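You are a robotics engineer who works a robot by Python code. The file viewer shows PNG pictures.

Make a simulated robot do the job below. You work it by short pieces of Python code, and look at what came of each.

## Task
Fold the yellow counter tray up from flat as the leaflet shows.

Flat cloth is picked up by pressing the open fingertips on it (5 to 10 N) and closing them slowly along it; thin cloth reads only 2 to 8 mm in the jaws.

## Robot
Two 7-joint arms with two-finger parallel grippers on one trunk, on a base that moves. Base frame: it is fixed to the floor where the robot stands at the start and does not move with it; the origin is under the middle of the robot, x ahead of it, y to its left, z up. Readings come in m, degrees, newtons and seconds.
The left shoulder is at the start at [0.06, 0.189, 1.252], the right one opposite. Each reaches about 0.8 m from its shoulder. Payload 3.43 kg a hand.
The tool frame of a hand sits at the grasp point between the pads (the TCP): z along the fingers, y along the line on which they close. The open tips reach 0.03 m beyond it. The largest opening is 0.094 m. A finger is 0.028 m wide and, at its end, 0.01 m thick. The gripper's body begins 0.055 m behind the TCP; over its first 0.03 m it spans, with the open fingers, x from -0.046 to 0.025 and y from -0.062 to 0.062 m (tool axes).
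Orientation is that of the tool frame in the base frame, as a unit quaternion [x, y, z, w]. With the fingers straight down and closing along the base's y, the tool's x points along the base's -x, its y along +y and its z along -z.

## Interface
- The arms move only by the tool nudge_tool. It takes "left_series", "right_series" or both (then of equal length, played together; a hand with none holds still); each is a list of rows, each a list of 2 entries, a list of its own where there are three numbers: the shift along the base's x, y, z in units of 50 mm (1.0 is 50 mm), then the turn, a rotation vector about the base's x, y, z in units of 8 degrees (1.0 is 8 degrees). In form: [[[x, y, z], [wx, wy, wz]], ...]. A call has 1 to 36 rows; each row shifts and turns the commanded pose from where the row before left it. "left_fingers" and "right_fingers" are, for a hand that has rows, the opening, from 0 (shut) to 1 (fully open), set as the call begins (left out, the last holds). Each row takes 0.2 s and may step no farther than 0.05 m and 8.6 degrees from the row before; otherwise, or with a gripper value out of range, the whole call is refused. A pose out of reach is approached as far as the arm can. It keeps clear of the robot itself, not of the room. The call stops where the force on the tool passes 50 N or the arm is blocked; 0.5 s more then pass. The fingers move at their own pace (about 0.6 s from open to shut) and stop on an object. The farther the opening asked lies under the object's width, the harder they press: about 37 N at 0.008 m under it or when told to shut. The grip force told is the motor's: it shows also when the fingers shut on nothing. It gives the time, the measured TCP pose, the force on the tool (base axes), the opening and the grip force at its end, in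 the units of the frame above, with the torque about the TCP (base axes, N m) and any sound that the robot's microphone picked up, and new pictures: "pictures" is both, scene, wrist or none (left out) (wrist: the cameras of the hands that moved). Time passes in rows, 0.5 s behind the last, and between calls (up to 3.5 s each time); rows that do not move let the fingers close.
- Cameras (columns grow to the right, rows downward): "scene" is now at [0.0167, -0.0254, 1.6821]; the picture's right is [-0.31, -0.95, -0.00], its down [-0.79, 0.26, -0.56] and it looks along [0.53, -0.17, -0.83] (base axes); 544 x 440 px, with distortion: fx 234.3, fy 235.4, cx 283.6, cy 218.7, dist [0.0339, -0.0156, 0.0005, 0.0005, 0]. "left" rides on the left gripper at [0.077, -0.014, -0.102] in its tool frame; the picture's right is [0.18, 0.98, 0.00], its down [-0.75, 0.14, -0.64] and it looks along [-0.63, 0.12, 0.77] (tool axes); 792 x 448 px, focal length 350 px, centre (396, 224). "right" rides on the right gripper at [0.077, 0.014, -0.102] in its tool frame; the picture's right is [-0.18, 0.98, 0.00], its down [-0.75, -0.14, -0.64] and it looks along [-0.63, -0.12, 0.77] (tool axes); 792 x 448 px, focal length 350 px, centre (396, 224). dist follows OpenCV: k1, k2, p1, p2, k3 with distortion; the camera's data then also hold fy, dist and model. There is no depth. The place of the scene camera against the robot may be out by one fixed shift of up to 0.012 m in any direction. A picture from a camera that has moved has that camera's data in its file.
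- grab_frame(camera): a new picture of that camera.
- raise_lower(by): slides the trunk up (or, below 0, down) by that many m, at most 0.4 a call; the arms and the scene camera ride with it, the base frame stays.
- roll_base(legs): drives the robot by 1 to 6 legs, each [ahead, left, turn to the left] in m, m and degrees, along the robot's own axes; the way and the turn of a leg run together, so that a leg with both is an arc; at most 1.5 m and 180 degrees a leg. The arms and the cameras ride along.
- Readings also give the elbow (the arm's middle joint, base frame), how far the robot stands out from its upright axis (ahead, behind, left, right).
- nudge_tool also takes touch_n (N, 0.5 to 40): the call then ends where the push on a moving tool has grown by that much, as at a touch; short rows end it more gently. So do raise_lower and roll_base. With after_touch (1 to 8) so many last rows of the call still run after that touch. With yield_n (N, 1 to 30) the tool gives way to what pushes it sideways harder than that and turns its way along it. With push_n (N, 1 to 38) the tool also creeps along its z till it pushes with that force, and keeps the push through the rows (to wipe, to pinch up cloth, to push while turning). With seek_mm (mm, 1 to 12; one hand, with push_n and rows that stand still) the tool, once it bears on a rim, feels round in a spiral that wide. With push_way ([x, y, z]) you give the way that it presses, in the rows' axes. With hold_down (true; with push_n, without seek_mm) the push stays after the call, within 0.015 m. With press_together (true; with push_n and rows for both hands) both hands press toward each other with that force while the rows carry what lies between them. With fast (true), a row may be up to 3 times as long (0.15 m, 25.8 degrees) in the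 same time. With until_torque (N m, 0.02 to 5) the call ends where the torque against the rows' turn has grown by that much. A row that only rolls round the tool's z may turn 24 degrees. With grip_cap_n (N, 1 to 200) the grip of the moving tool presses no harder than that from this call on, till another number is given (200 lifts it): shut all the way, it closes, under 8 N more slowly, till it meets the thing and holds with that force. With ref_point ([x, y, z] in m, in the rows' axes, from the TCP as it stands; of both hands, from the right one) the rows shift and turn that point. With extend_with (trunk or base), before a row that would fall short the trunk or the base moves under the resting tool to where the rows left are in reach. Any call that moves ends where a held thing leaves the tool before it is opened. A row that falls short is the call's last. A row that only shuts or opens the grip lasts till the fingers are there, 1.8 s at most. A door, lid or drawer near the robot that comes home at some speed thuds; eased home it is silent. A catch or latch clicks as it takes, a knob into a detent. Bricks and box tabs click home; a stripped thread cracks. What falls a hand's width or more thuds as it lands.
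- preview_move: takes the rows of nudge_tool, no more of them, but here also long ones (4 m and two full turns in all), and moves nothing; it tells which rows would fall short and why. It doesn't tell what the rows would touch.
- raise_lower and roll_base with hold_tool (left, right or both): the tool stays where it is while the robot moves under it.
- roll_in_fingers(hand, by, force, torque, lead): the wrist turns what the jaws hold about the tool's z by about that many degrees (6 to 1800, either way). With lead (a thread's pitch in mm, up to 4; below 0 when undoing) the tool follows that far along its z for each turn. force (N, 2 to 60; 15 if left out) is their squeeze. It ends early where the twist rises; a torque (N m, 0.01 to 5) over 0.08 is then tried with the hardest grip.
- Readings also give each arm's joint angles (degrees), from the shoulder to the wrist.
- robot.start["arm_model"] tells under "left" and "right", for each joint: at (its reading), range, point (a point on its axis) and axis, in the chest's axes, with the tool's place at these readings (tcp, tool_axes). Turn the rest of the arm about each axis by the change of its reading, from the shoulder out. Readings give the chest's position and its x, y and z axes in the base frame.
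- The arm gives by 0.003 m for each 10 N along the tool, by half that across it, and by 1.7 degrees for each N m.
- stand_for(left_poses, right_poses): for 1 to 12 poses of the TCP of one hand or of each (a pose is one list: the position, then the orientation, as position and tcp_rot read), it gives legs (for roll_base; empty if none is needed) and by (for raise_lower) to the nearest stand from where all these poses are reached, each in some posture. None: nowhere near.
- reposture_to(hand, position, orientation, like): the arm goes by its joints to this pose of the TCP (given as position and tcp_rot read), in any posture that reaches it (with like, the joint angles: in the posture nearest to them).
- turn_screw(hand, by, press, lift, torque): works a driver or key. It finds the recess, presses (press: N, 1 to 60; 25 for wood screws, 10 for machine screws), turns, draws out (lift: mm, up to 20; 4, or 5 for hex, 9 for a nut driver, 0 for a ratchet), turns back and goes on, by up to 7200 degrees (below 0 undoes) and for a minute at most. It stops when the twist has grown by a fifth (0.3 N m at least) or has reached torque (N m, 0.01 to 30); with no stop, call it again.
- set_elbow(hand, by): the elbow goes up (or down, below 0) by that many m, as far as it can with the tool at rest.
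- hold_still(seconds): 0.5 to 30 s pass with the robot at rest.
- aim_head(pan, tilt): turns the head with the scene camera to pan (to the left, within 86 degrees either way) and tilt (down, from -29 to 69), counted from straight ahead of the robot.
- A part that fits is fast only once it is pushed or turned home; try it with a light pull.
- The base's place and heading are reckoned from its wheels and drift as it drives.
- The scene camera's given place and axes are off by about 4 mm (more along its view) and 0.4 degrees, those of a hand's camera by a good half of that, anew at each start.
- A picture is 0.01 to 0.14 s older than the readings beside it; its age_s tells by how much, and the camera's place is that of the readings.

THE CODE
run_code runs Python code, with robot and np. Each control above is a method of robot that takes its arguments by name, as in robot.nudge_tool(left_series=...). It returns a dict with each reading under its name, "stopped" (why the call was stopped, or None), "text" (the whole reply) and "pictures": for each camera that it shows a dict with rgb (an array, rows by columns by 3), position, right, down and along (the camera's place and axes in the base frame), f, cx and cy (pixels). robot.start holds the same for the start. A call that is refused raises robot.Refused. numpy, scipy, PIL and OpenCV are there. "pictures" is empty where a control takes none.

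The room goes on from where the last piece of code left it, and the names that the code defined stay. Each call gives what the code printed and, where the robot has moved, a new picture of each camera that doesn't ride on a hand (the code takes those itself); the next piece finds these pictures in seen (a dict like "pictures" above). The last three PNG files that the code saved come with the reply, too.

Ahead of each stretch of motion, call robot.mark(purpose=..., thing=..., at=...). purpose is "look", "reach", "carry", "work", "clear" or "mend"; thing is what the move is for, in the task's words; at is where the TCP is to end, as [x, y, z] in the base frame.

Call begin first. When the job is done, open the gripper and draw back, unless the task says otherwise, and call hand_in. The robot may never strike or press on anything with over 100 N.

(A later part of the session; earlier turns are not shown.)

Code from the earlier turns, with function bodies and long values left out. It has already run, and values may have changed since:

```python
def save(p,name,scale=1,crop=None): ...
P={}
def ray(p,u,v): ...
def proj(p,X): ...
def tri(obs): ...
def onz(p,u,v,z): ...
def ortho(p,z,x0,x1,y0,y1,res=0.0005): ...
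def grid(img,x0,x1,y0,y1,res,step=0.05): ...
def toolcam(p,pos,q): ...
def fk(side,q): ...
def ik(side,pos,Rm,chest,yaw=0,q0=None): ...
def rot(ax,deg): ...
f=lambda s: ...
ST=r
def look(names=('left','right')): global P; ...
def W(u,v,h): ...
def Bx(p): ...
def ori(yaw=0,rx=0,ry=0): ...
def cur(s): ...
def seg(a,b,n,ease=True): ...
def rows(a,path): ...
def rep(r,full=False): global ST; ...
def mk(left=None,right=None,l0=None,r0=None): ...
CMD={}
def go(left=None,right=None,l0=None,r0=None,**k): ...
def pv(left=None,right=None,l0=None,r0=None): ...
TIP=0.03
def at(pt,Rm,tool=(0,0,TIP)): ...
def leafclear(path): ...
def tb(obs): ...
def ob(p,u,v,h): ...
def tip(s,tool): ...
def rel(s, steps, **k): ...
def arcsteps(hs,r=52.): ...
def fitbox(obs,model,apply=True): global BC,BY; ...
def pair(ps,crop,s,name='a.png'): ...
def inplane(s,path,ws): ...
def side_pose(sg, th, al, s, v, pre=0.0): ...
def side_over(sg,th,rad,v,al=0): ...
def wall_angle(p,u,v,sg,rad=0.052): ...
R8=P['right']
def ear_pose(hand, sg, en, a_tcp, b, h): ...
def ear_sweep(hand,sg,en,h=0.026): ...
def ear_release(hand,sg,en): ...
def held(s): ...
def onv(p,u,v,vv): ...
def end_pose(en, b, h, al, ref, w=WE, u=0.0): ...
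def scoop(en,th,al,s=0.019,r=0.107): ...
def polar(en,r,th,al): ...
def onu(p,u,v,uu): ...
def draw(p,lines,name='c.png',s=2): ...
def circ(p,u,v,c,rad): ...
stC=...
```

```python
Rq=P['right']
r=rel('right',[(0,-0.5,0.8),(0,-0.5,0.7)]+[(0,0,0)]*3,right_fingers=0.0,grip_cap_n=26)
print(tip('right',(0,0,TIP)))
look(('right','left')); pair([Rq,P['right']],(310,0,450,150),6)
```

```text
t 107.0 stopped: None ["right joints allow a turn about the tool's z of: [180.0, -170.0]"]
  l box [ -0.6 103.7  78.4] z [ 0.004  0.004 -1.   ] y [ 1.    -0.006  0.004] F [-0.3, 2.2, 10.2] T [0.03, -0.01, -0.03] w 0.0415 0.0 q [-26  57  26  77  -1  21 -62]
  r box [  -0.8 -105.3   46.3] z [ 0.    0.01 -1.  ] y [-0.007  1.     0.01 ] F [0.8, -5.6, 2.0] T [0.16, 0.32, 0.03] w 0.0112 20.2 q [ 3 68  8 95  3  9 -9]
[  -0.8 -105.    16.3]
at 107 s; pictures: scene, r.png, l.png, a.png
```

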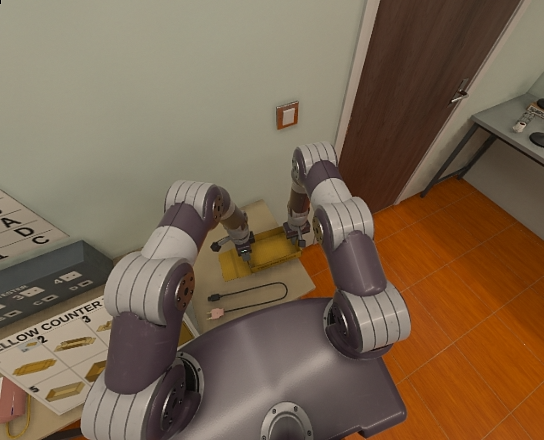

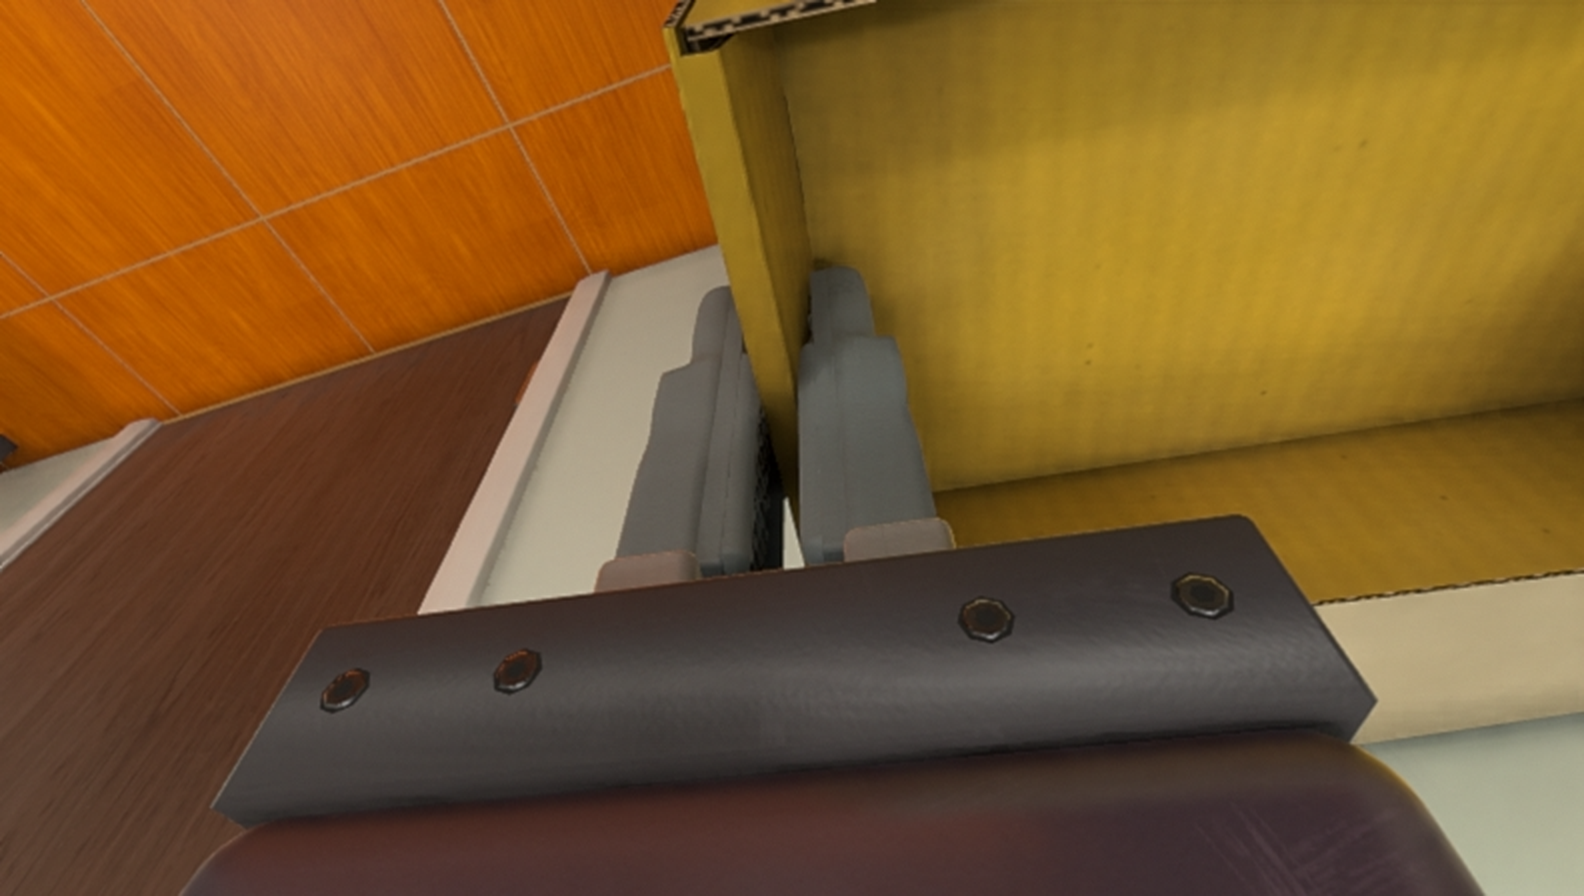

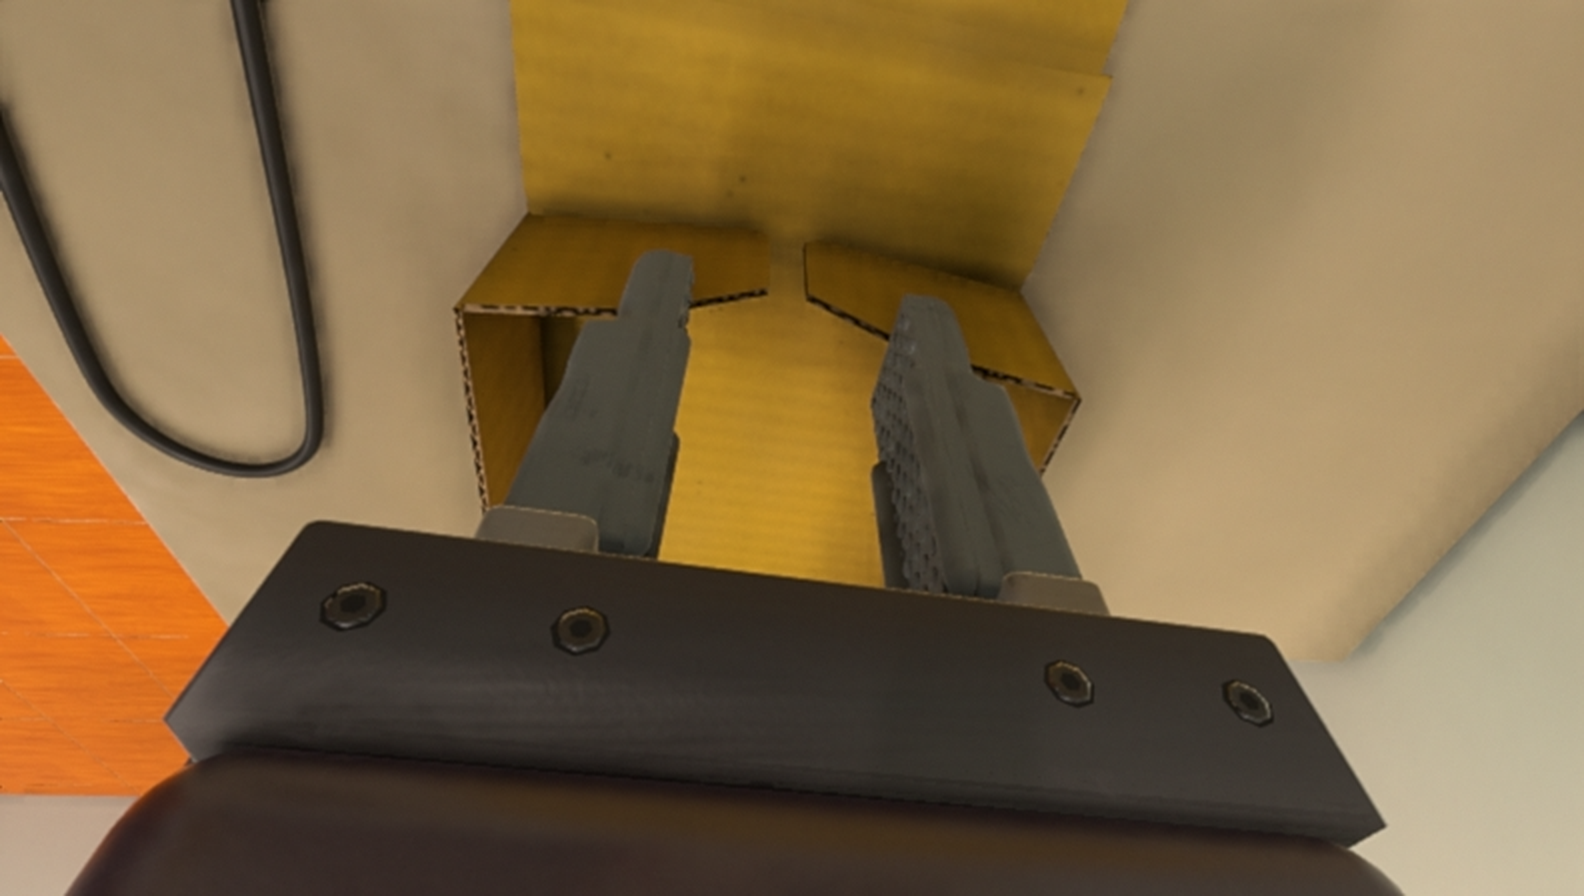

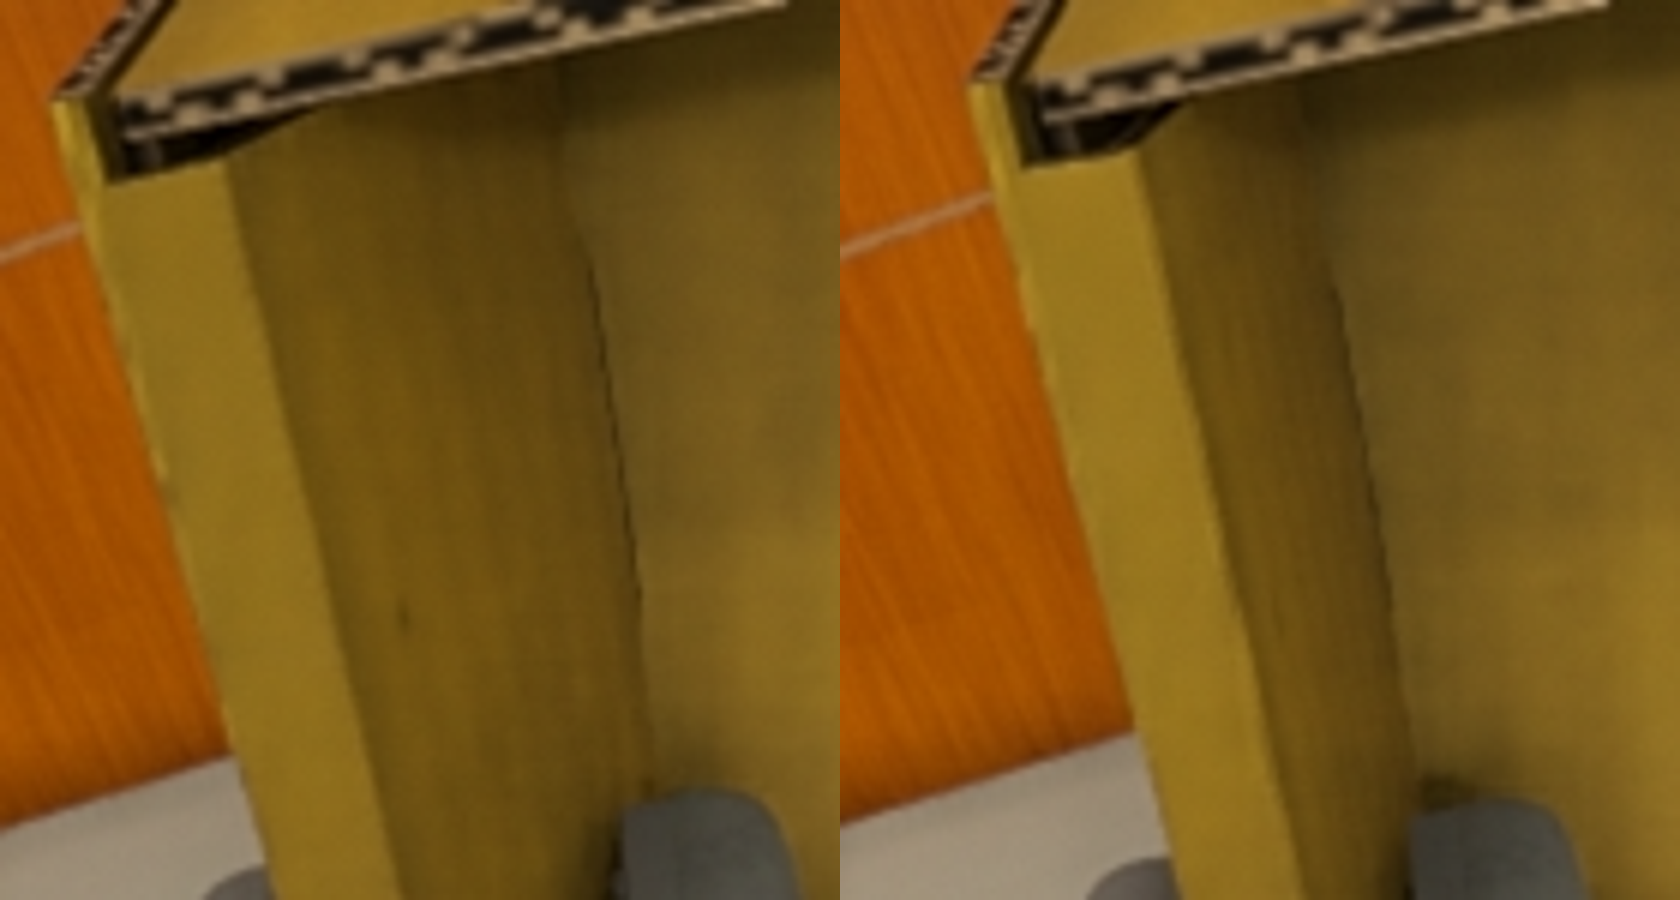

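```python
Rq=P['right']
r=rel('right',[(0,-2,0.4),(0,-2,0.3)]+[(0,0,0)]*3,right_fingers=0.0,grip_cap_n=36)
print(tip('right',(0,0,TIP)))
look(('right',)); pair([Rq,P['right']],(310,0,450,150),6)
```

```text
t 108.1 stopped: None ["right joints allow a turn about the tool's z of: [180.0, -170.0]"]
  l box [ -0.6 104.4  78.3] z [ 0.004  0.001 -1.   ] y [ 1.    -0.006  0.004] F [-0.2, 0.2, 9.4] T [0.01, -0.04, -0.03] w 0.0415 0.0 q [-26  57  26  77   0  21 -62]
  r box [   0.8 -106.6   46.9] z [ 0.    0.01 -1.  ] y [-0.011  1.     0.01 ] F [-0.1, 3.3, 0.4] T [0.32, -0.11, 0.06] w 0.0107 36.6 q [ 3 68  8 94  3  9 -9]
[   0.8 -106.3   16.9]
at 108 s; pictures: scene, r.png, a.png
```

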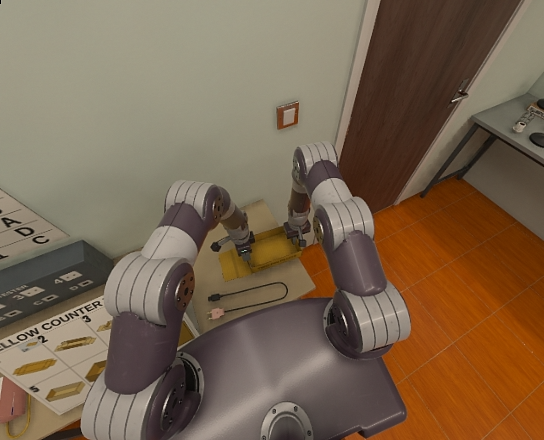

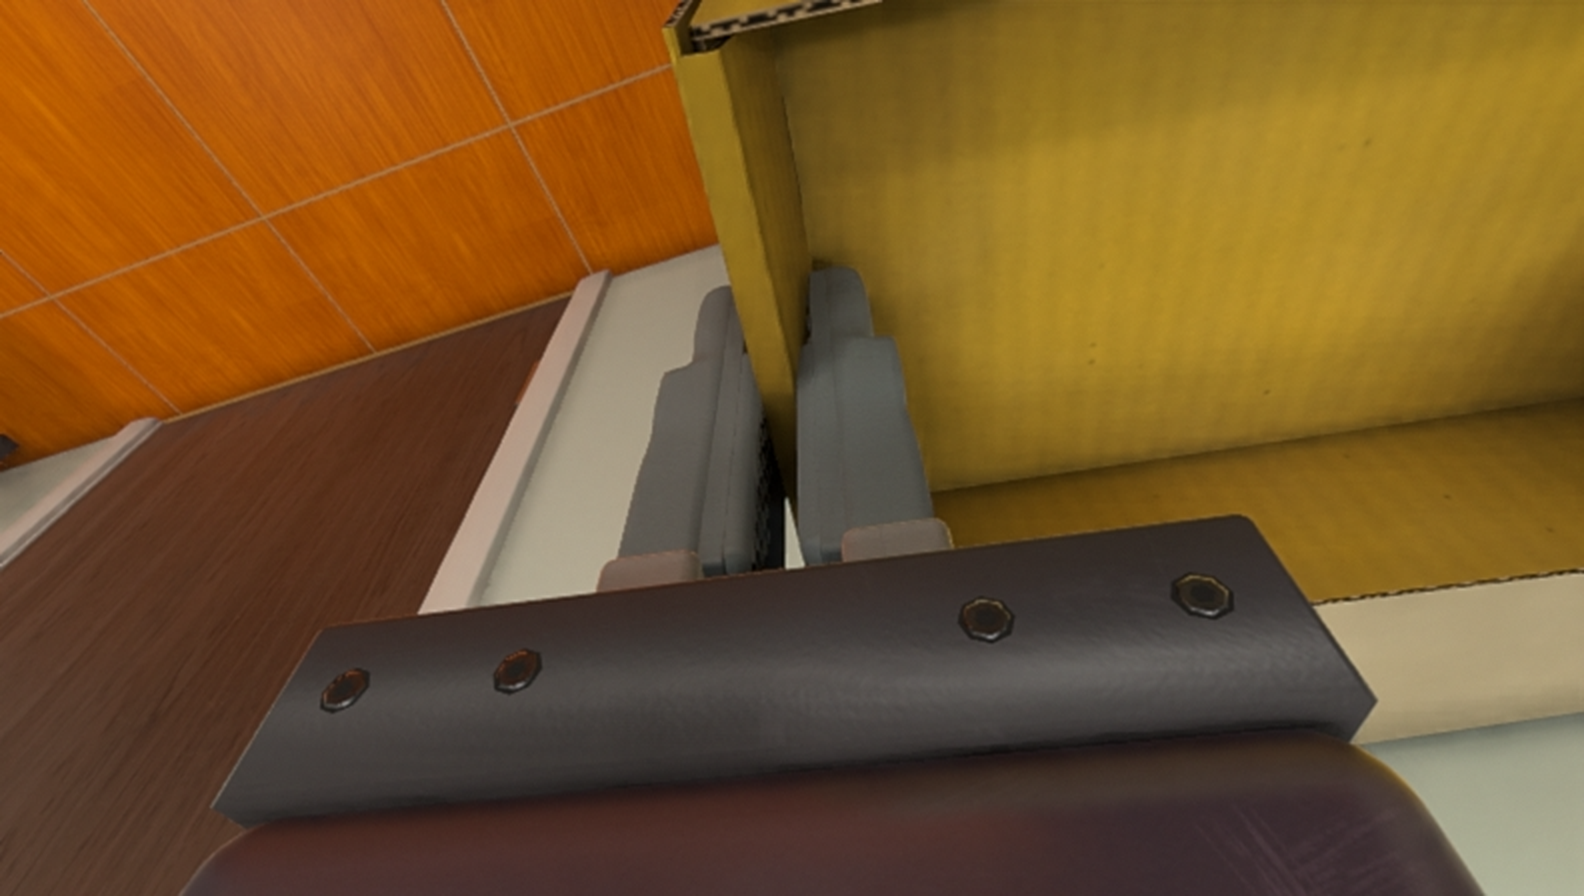

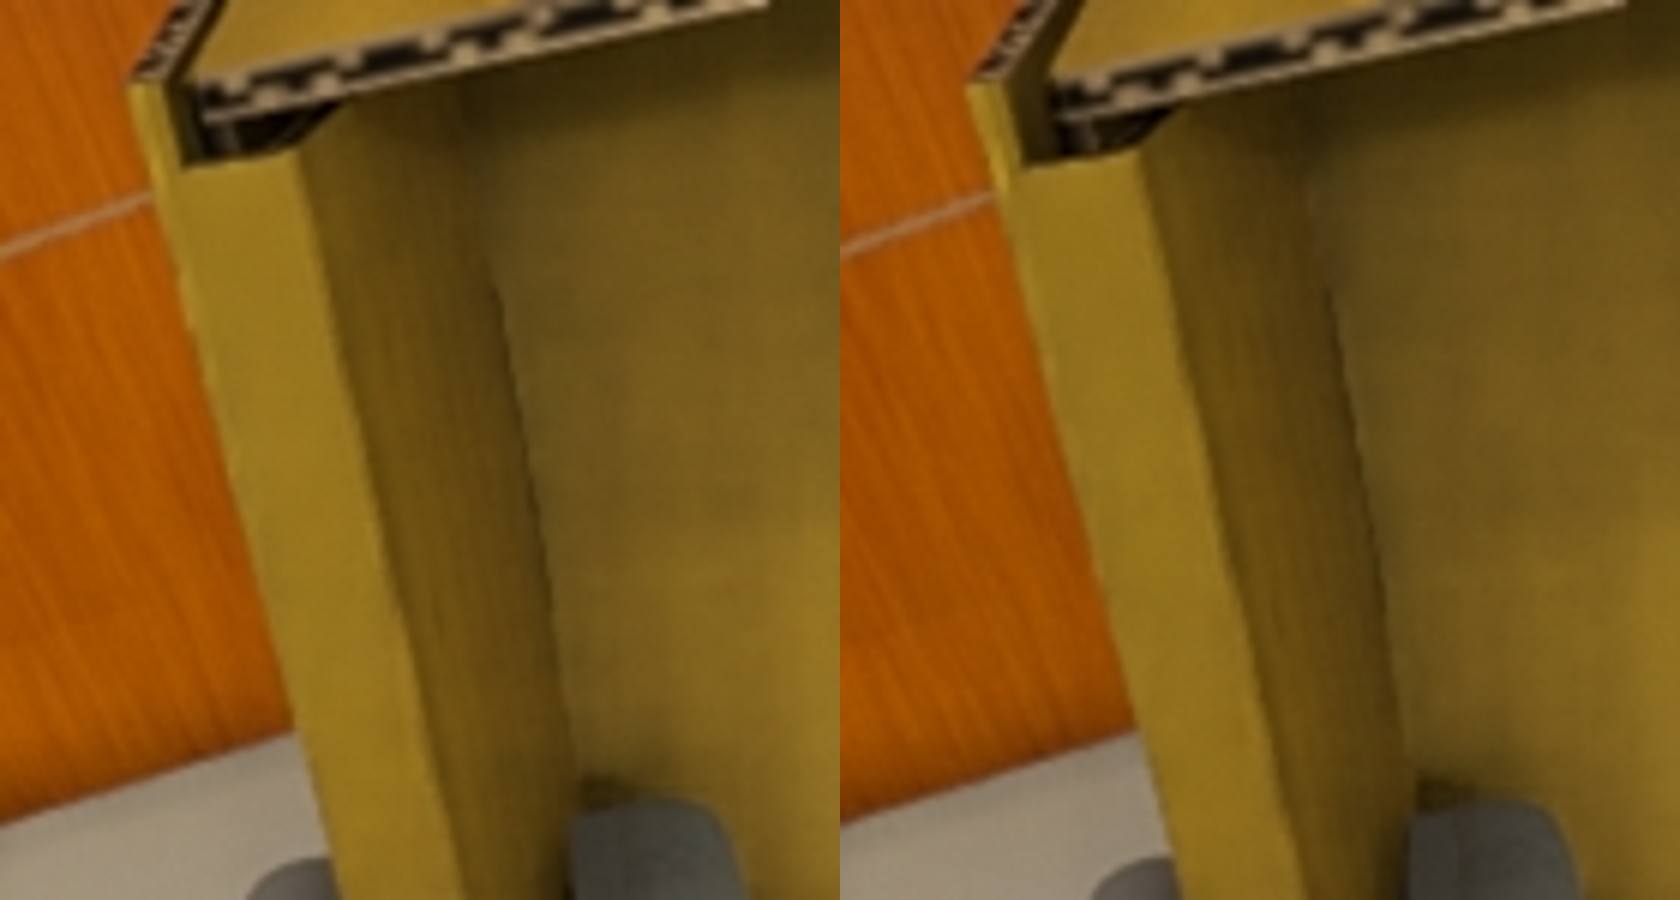

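```python
Rp=P['right']
print('TCP',Bx(cur('right')[0])*1000,'pads at tip',tip('right',(0,-0.00535,TIP)),tip('right',(0,0.00535,TIP)))
print('spine outer',ob(Rp,664,28,0.053),ob(Rp,722,250,0.053),'inner',ob(Rp,721,50,0.055),ob(Rp,764,250,0.055))
print('inner bottom',ob(Rp,786,100,0.0),ob(Rp,803,210,0.0),ob(Rp,810,258,0.001))
print('side wall end',ob(Rp,691,35,0.052))
print('specks now',ob(Rp,1092,360,0),ob(Rp,1267,392,0),ob(Rp,1368,143,0))
print('specks old',ob(R8,815,369,0),ob(R8,828,368,0),ob(R8,787,467,0),ob(R8,737,198,0))
print('slot old',ob(R8,957,140,0),ob(R8,957,152,0),ob(R8,1067,125,0),ob(R8,1067,137,0),ob(R8,800,159,0),ob(R8,801,170,0),'cut',ob(R8,1145,110,0))
print(ST['text'])
save(Rp,'a.png',10,(330,110,470,290))
```

```text
TCP [   0.7867 -106.5958   46.9   ] pads at tip [   0.9 -111.6   16.8] [   0.7 -100.9   17. ]
spine outer [ -64.8 -110.3   53. ] [ -36.3 -110.    53. ] inner [ -61.7 -103.9   55. ] [ -36.1 -103.8   55. ]
inner bottom [-42.  -99.4   0. ] [-19.7 -99.7   0. ] [ -8.9 -99.9   1. ]
side wall end [ -63.4 -107.4   52. ]
specks now [ 31.4 -33.8   0. ] [50.  12.8  0. ] [-12.9  17.2   0. ]
specks old [ 28.5 -33.2   0. ] [ 23.9 -33.3   0. ] [47.3 12.4  0. ] [ 41.9 -95.1   0. ]
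slot old [ -21.7 -103.5    0. ] [ -21.6 -100.4    0. ] [ -49.  -103.6    0. ] [ -49.2 -100.7    0. ] [  21.1 -103.9    0. ] [  21.4 -100.9    0. ] cut [ -67.1 -104.8    0. ]
time: 108.1
left_position: [0.5697, -0.2281, 0.8793]
left_tcp_rot: [0.697, 0.717, 0.002, 0.001]
left_force: [-0.2, 0.2, 9.4]
left_mean force: [-0.09, 0.5, 10.15]
left_torque: [0.01, -0.04, -0.03]
left_gripper_width: 0.0415
left_gripper_force: 0.0
left_joint angles: [-26.1, 56.9, 25.6, 76.7, -0.4, 20.6, -61.7]
left_elbow: [0.4513, -0.1725, 1.3238]
right_position: [0.5784, -0.4389, 0.8479]
right_tcp_rot: [-0.023, 1.0, 0.005, 0.0]
right_force: [-0.1, 3.3, 0.4]
right_mean force: [0.03, 3.52, 0.63]
right_torque: [0.32, -0.11, 0.06]
right_gripper_width: 0.0107
right_gripper_force: 36.6
right_joint angles: [3.2, 68.3, 7.7, 94.5, 3.3, 9.4, -9.0]
right_elbow: [0.4963, -0.4374, 1.3145]
right joints allow a turn about the tool's z of: [180.0, -170.0]
trunk travel left (down, up): [-0.824, 0.166]
robot x, y, heading: [0.1274, -0.2283, -0.1]
stands out: [0.496, 0.252, 0.276, 0.259]
chest position: [0.1298, -0.2305, 1.2516]
chest axes: [[1.0, -0.0014, -0.0014], [0.0014, 1.0, 0.0002], [0.0014, -0.0002, 1.0]]
head pan, tilt: [-18.2, 55.8]
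at 108 s; pictures: a.png
```

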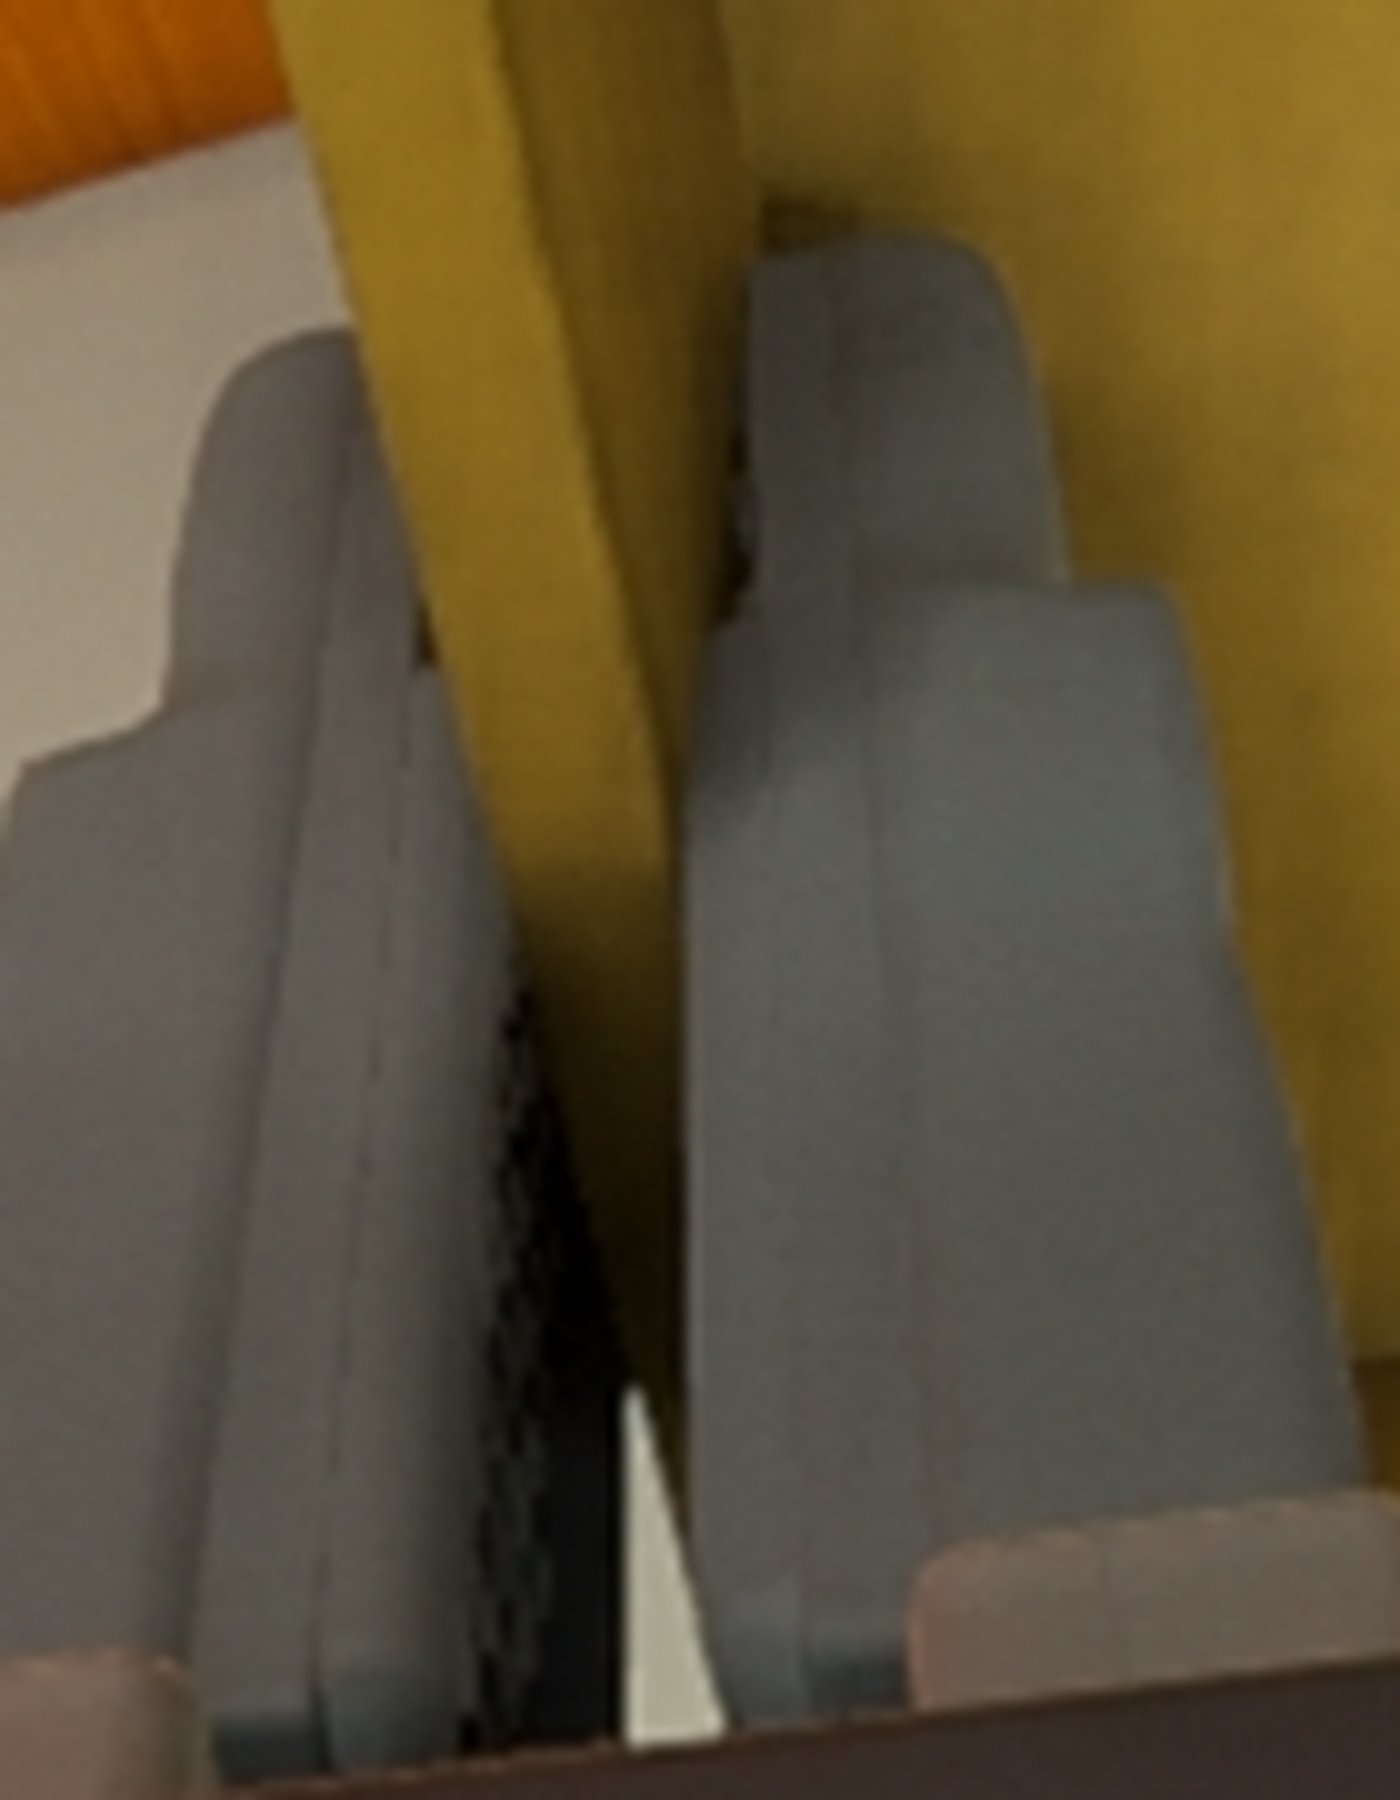

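```python
Rq=P['right']
r=rel('right',[(0,0.4,0,-1.75,0,0)]*4+[(0,0,0)]*2,grip_cap_n=24,ref_point=[0,0,0.006])
print(tip('right',(0,0,TIP)))
look(('right',)); pair([Rq,P['right']],(310,0,450,150),6)
```

```text
t 109.6 stopped: None ["right joints allow a turn about the tool's z of: [150.0, -210.0]"]
  l box [ -0.5 104.3  77.9] z [ 0.004  0.004 -1.   ] y [ 1.    -0.006  0.004] F [0.3, 1.7, 10.0] T [0.04, -0.07, 0.01] w 0.0417 0.0 q [-26  57  26  77  -1  21 -61]
  r box [  -0.3 -108.6   47.8] z [ 0.004 -0.104 -0.995] y [-0.005  0.995 -0.104] F [-0.1, -2.6, 2.0] T [0.44, 0.07, 0.0] w 0.0105 22.9 q [  0  66  12  92 -34  11  32]
[  -0.1 -111.7   18. ]
at 110 s; pictures: scene, r.png, a.png
```

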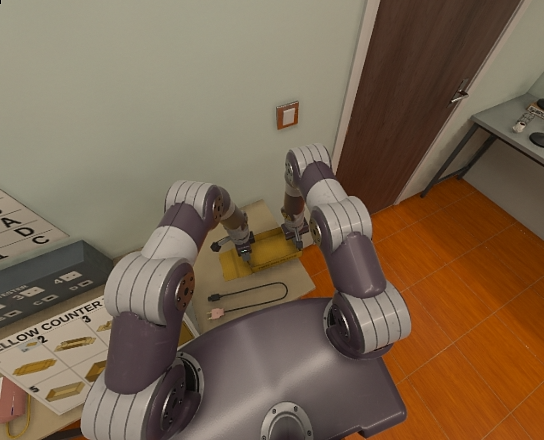

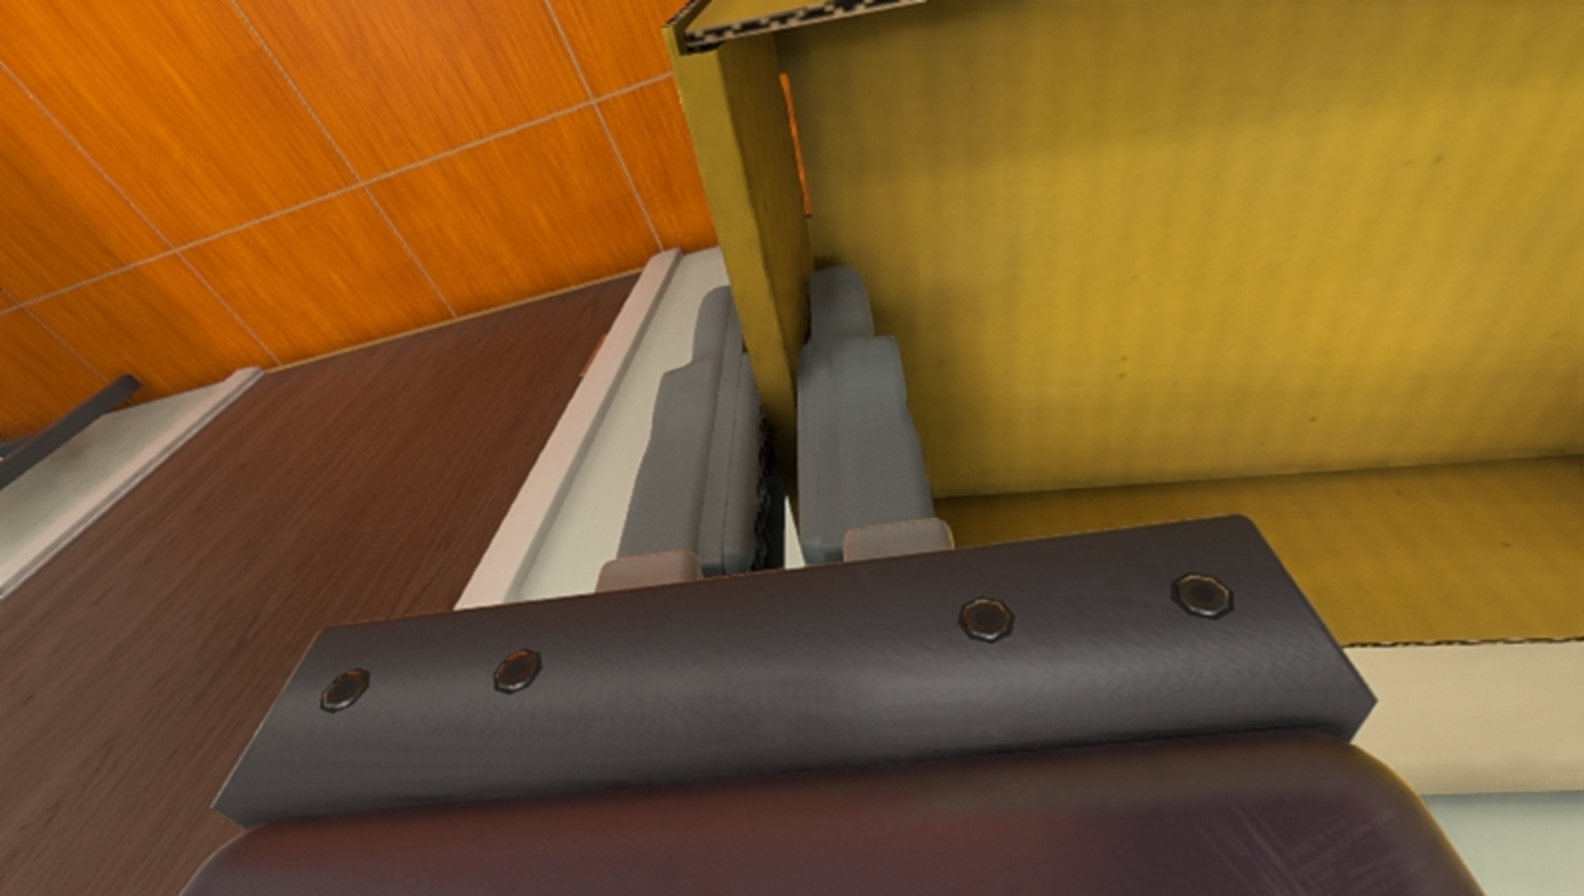

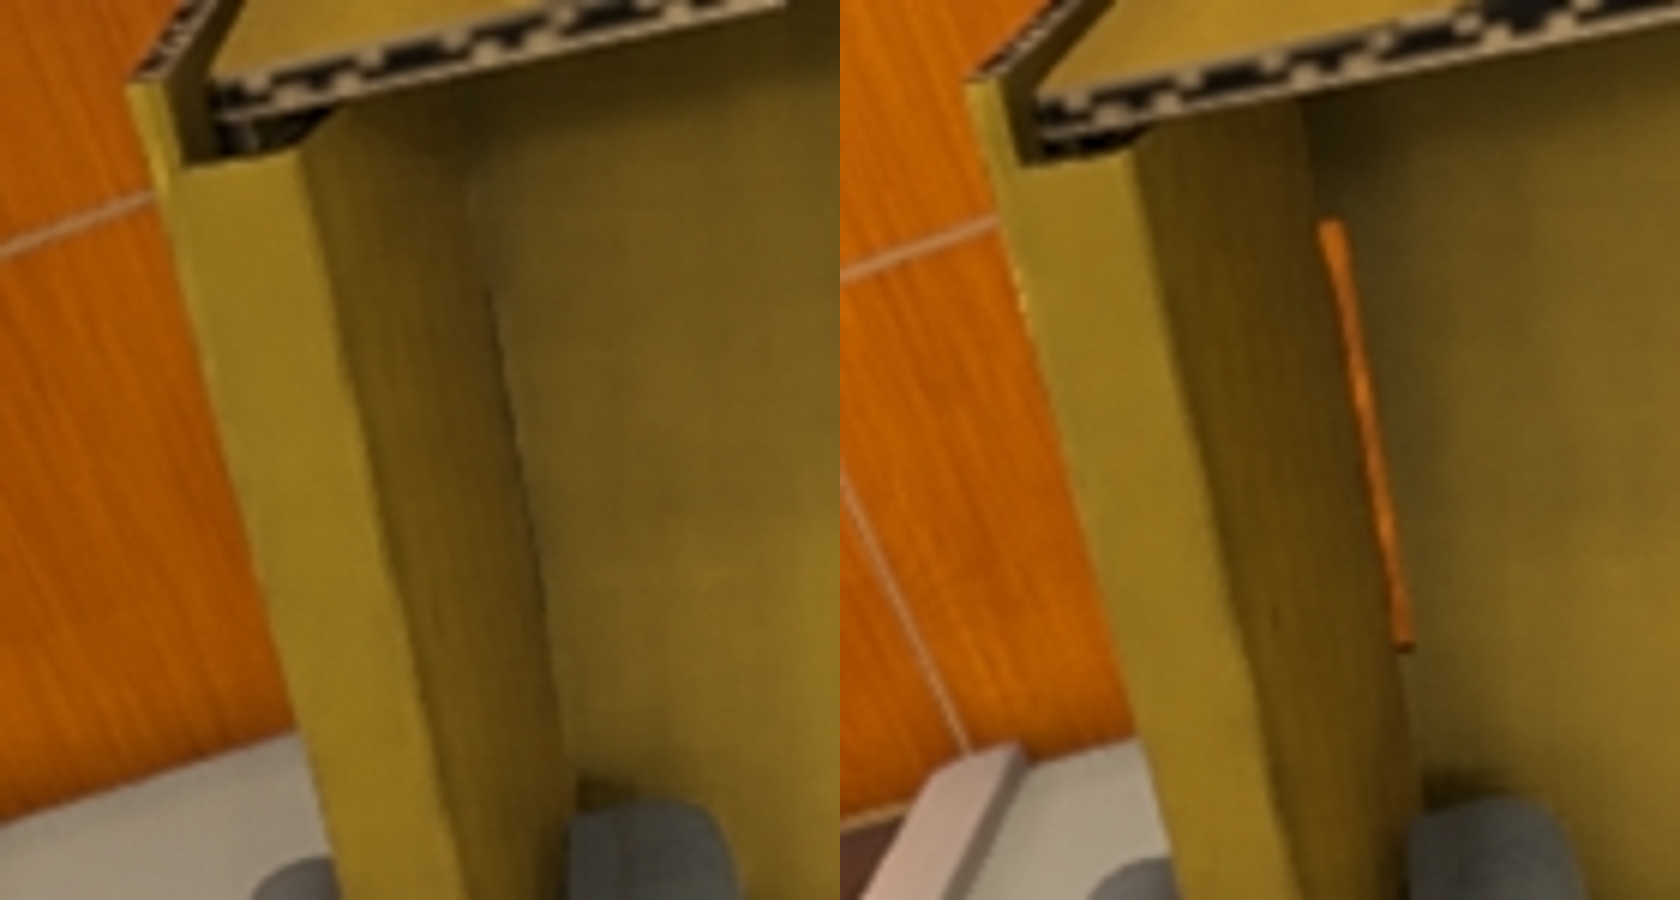

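```python
Rq=P['right']
r=rel('right',[(0,0,0)]*2+[(0,0,-1),(0,0,-1),(0,0,0)],grip_cap_n=4)
print(tip('right',(0,0,TIP)))
look(('right',)); pair([Rq,P['right']],(310,0,450,150),6)
```

```text
t 111.2 stopped: None ["right joints allow a turn about the tool's z of: [150.0, -210.0]"]
  l box [ -0.6 103.7  78.1] z [ 0.004  0.001 -1.   ] y [ 1.    -0.006  0.004] F [0.0, 1.1, 10.0] T [0.03, 0.0, -0.01] w 0.0412 0.0 q [-26  57  26  77   0  21 -62]
  r box [  -1.3 -108.    44.8] z [ 0.    -0.112 -0.994] y [-0.006  0.994 -0.112] F [0.5, -3.9, 2.2] T [0.15, -0.01, -0.02] w 0.0119 4.5 q [  0  66  13  92 -36  11  33]
[  -1.3 -111.4   15. ]
at 111 s; pictures: scene, r.png, a.png
```

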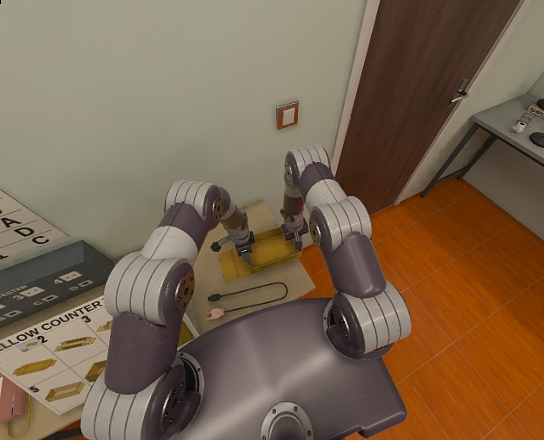

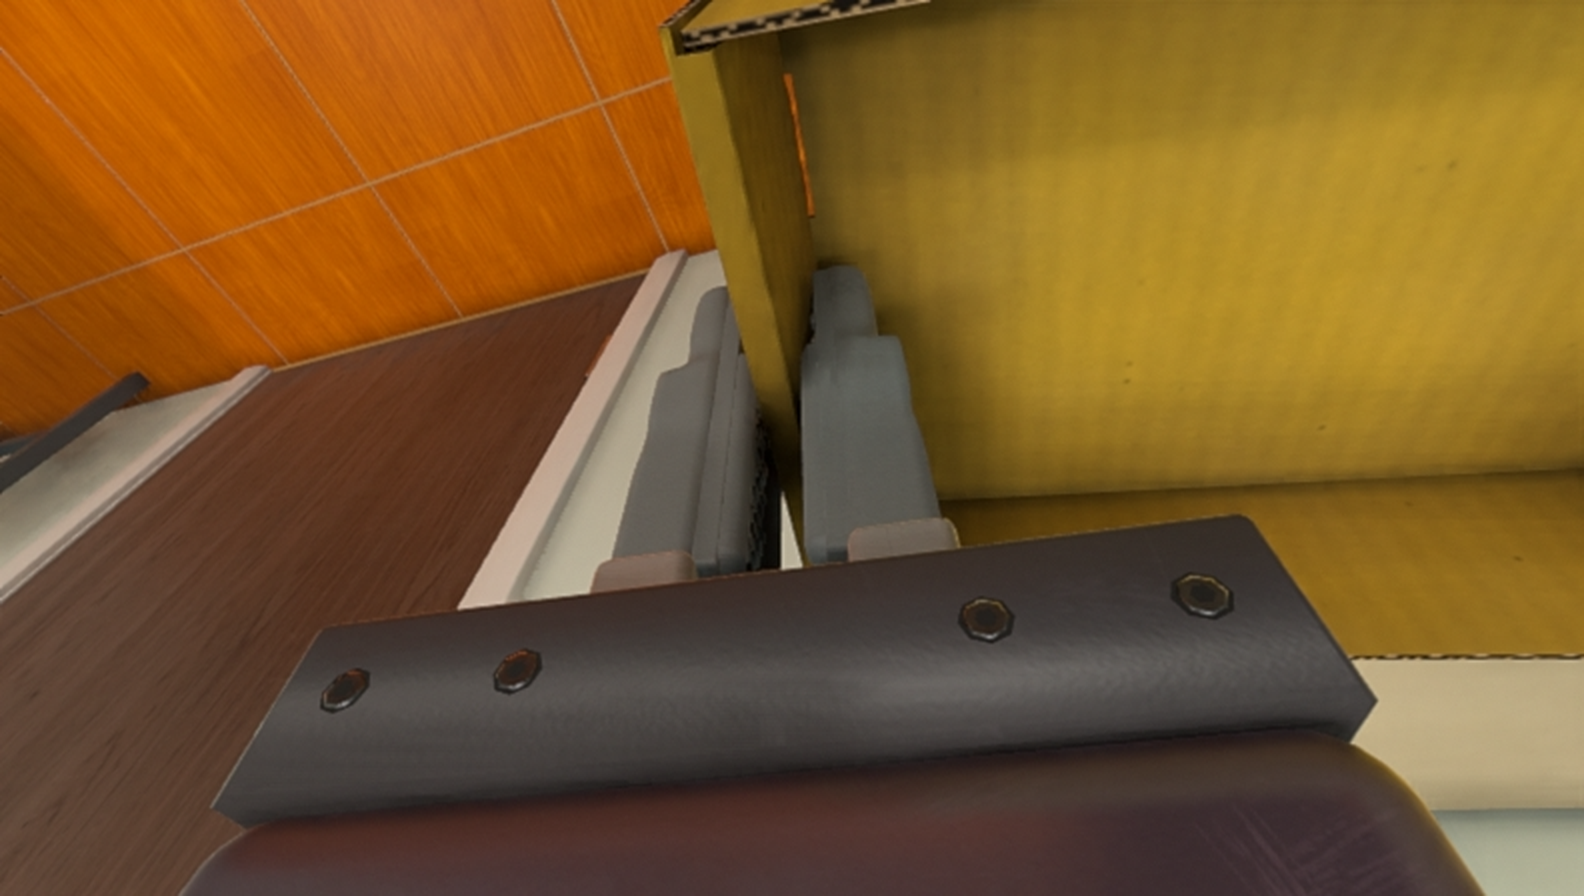

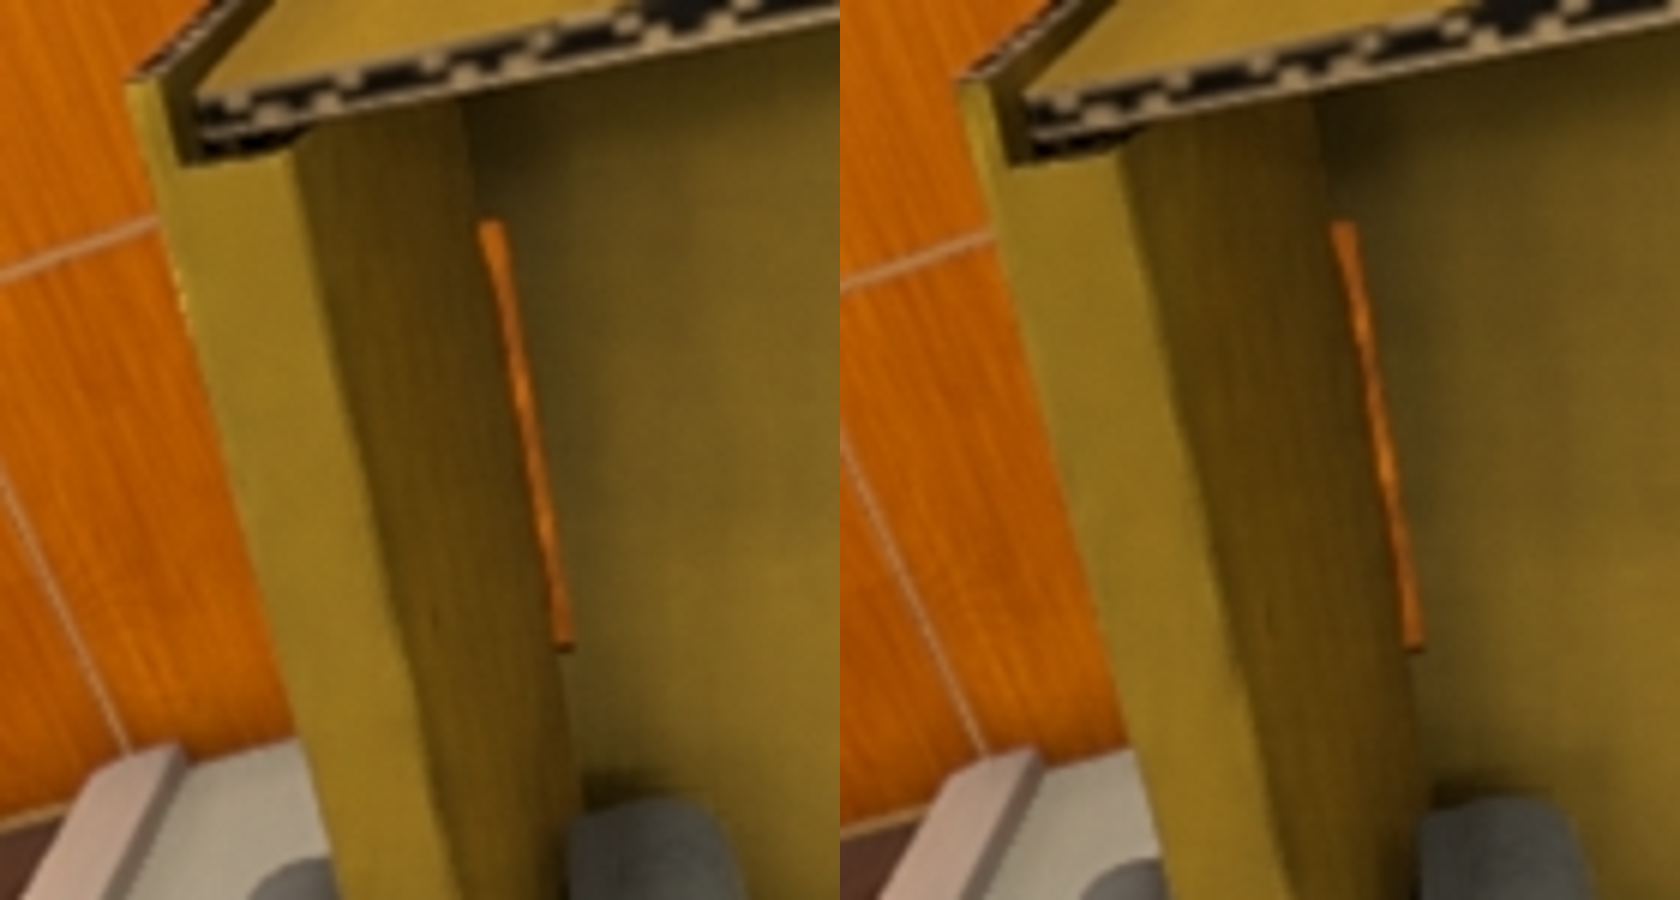

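```python
Rq=P['right']
r=rel('right',[(0,-0.5,0,2,0,0),(0,-0.5,0,2,0,0)],right_fingers=0.019/0.094,ref_point=[0,0,0.006])
print(tip('right',(0,0,TIP))); print([k for k in r.keys()])
look(('right',)); pair([Rq,P['right']],(310,0,450,150),6)
```

```text
t 112.2 stopped: None ["right joints allow a turn about the tool's z of: [160.0, -190.0]"]
  l box [ -0.5 104.   78. ] z [ 0.004  0.001 -1.   ] y [ 1.    -0.006  0.004] F [0.0, 0.2, 9.1] T [0.01, -0.02, -0.03] w 0.0416 0.1 q [-26  57  26  77   0  21 -62]
  r box [  -1.  -107.7   45.9] z [ 0.003 -0.05  -0.999] y [-0.005  0.999 -0.05 ] F [-0.3, 0.0, -0.9] T [0.0, -0.01, 0.0] w 0.0194 0.0 q [  2  69   6  96 -19   9  14]
[  -0.9 -109.2   15.9]
['stopped', 'text', 'time', 'left_position', 'left_tcp_rot', 'left_force', 'left_torque', 'left_gripper_width', 'left_gripper_force', 'left_joint angles', 'left_elbow', 'right_position', 'right_tcp_rot', 'right_force', 'right_torque', 'right_gripper_width', 'right_gripper_force', 'right_joint angles', 'right_elbow', "right joints allow a turn about the tool's z of", 'trunk travel left (down, up)', 'robot x, y, heading', 'stands out', 'chest position', 'chest axes', 'head pan, tilt', 'pictures']
at 112 s; pictures: scene, r.png, a.png
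```

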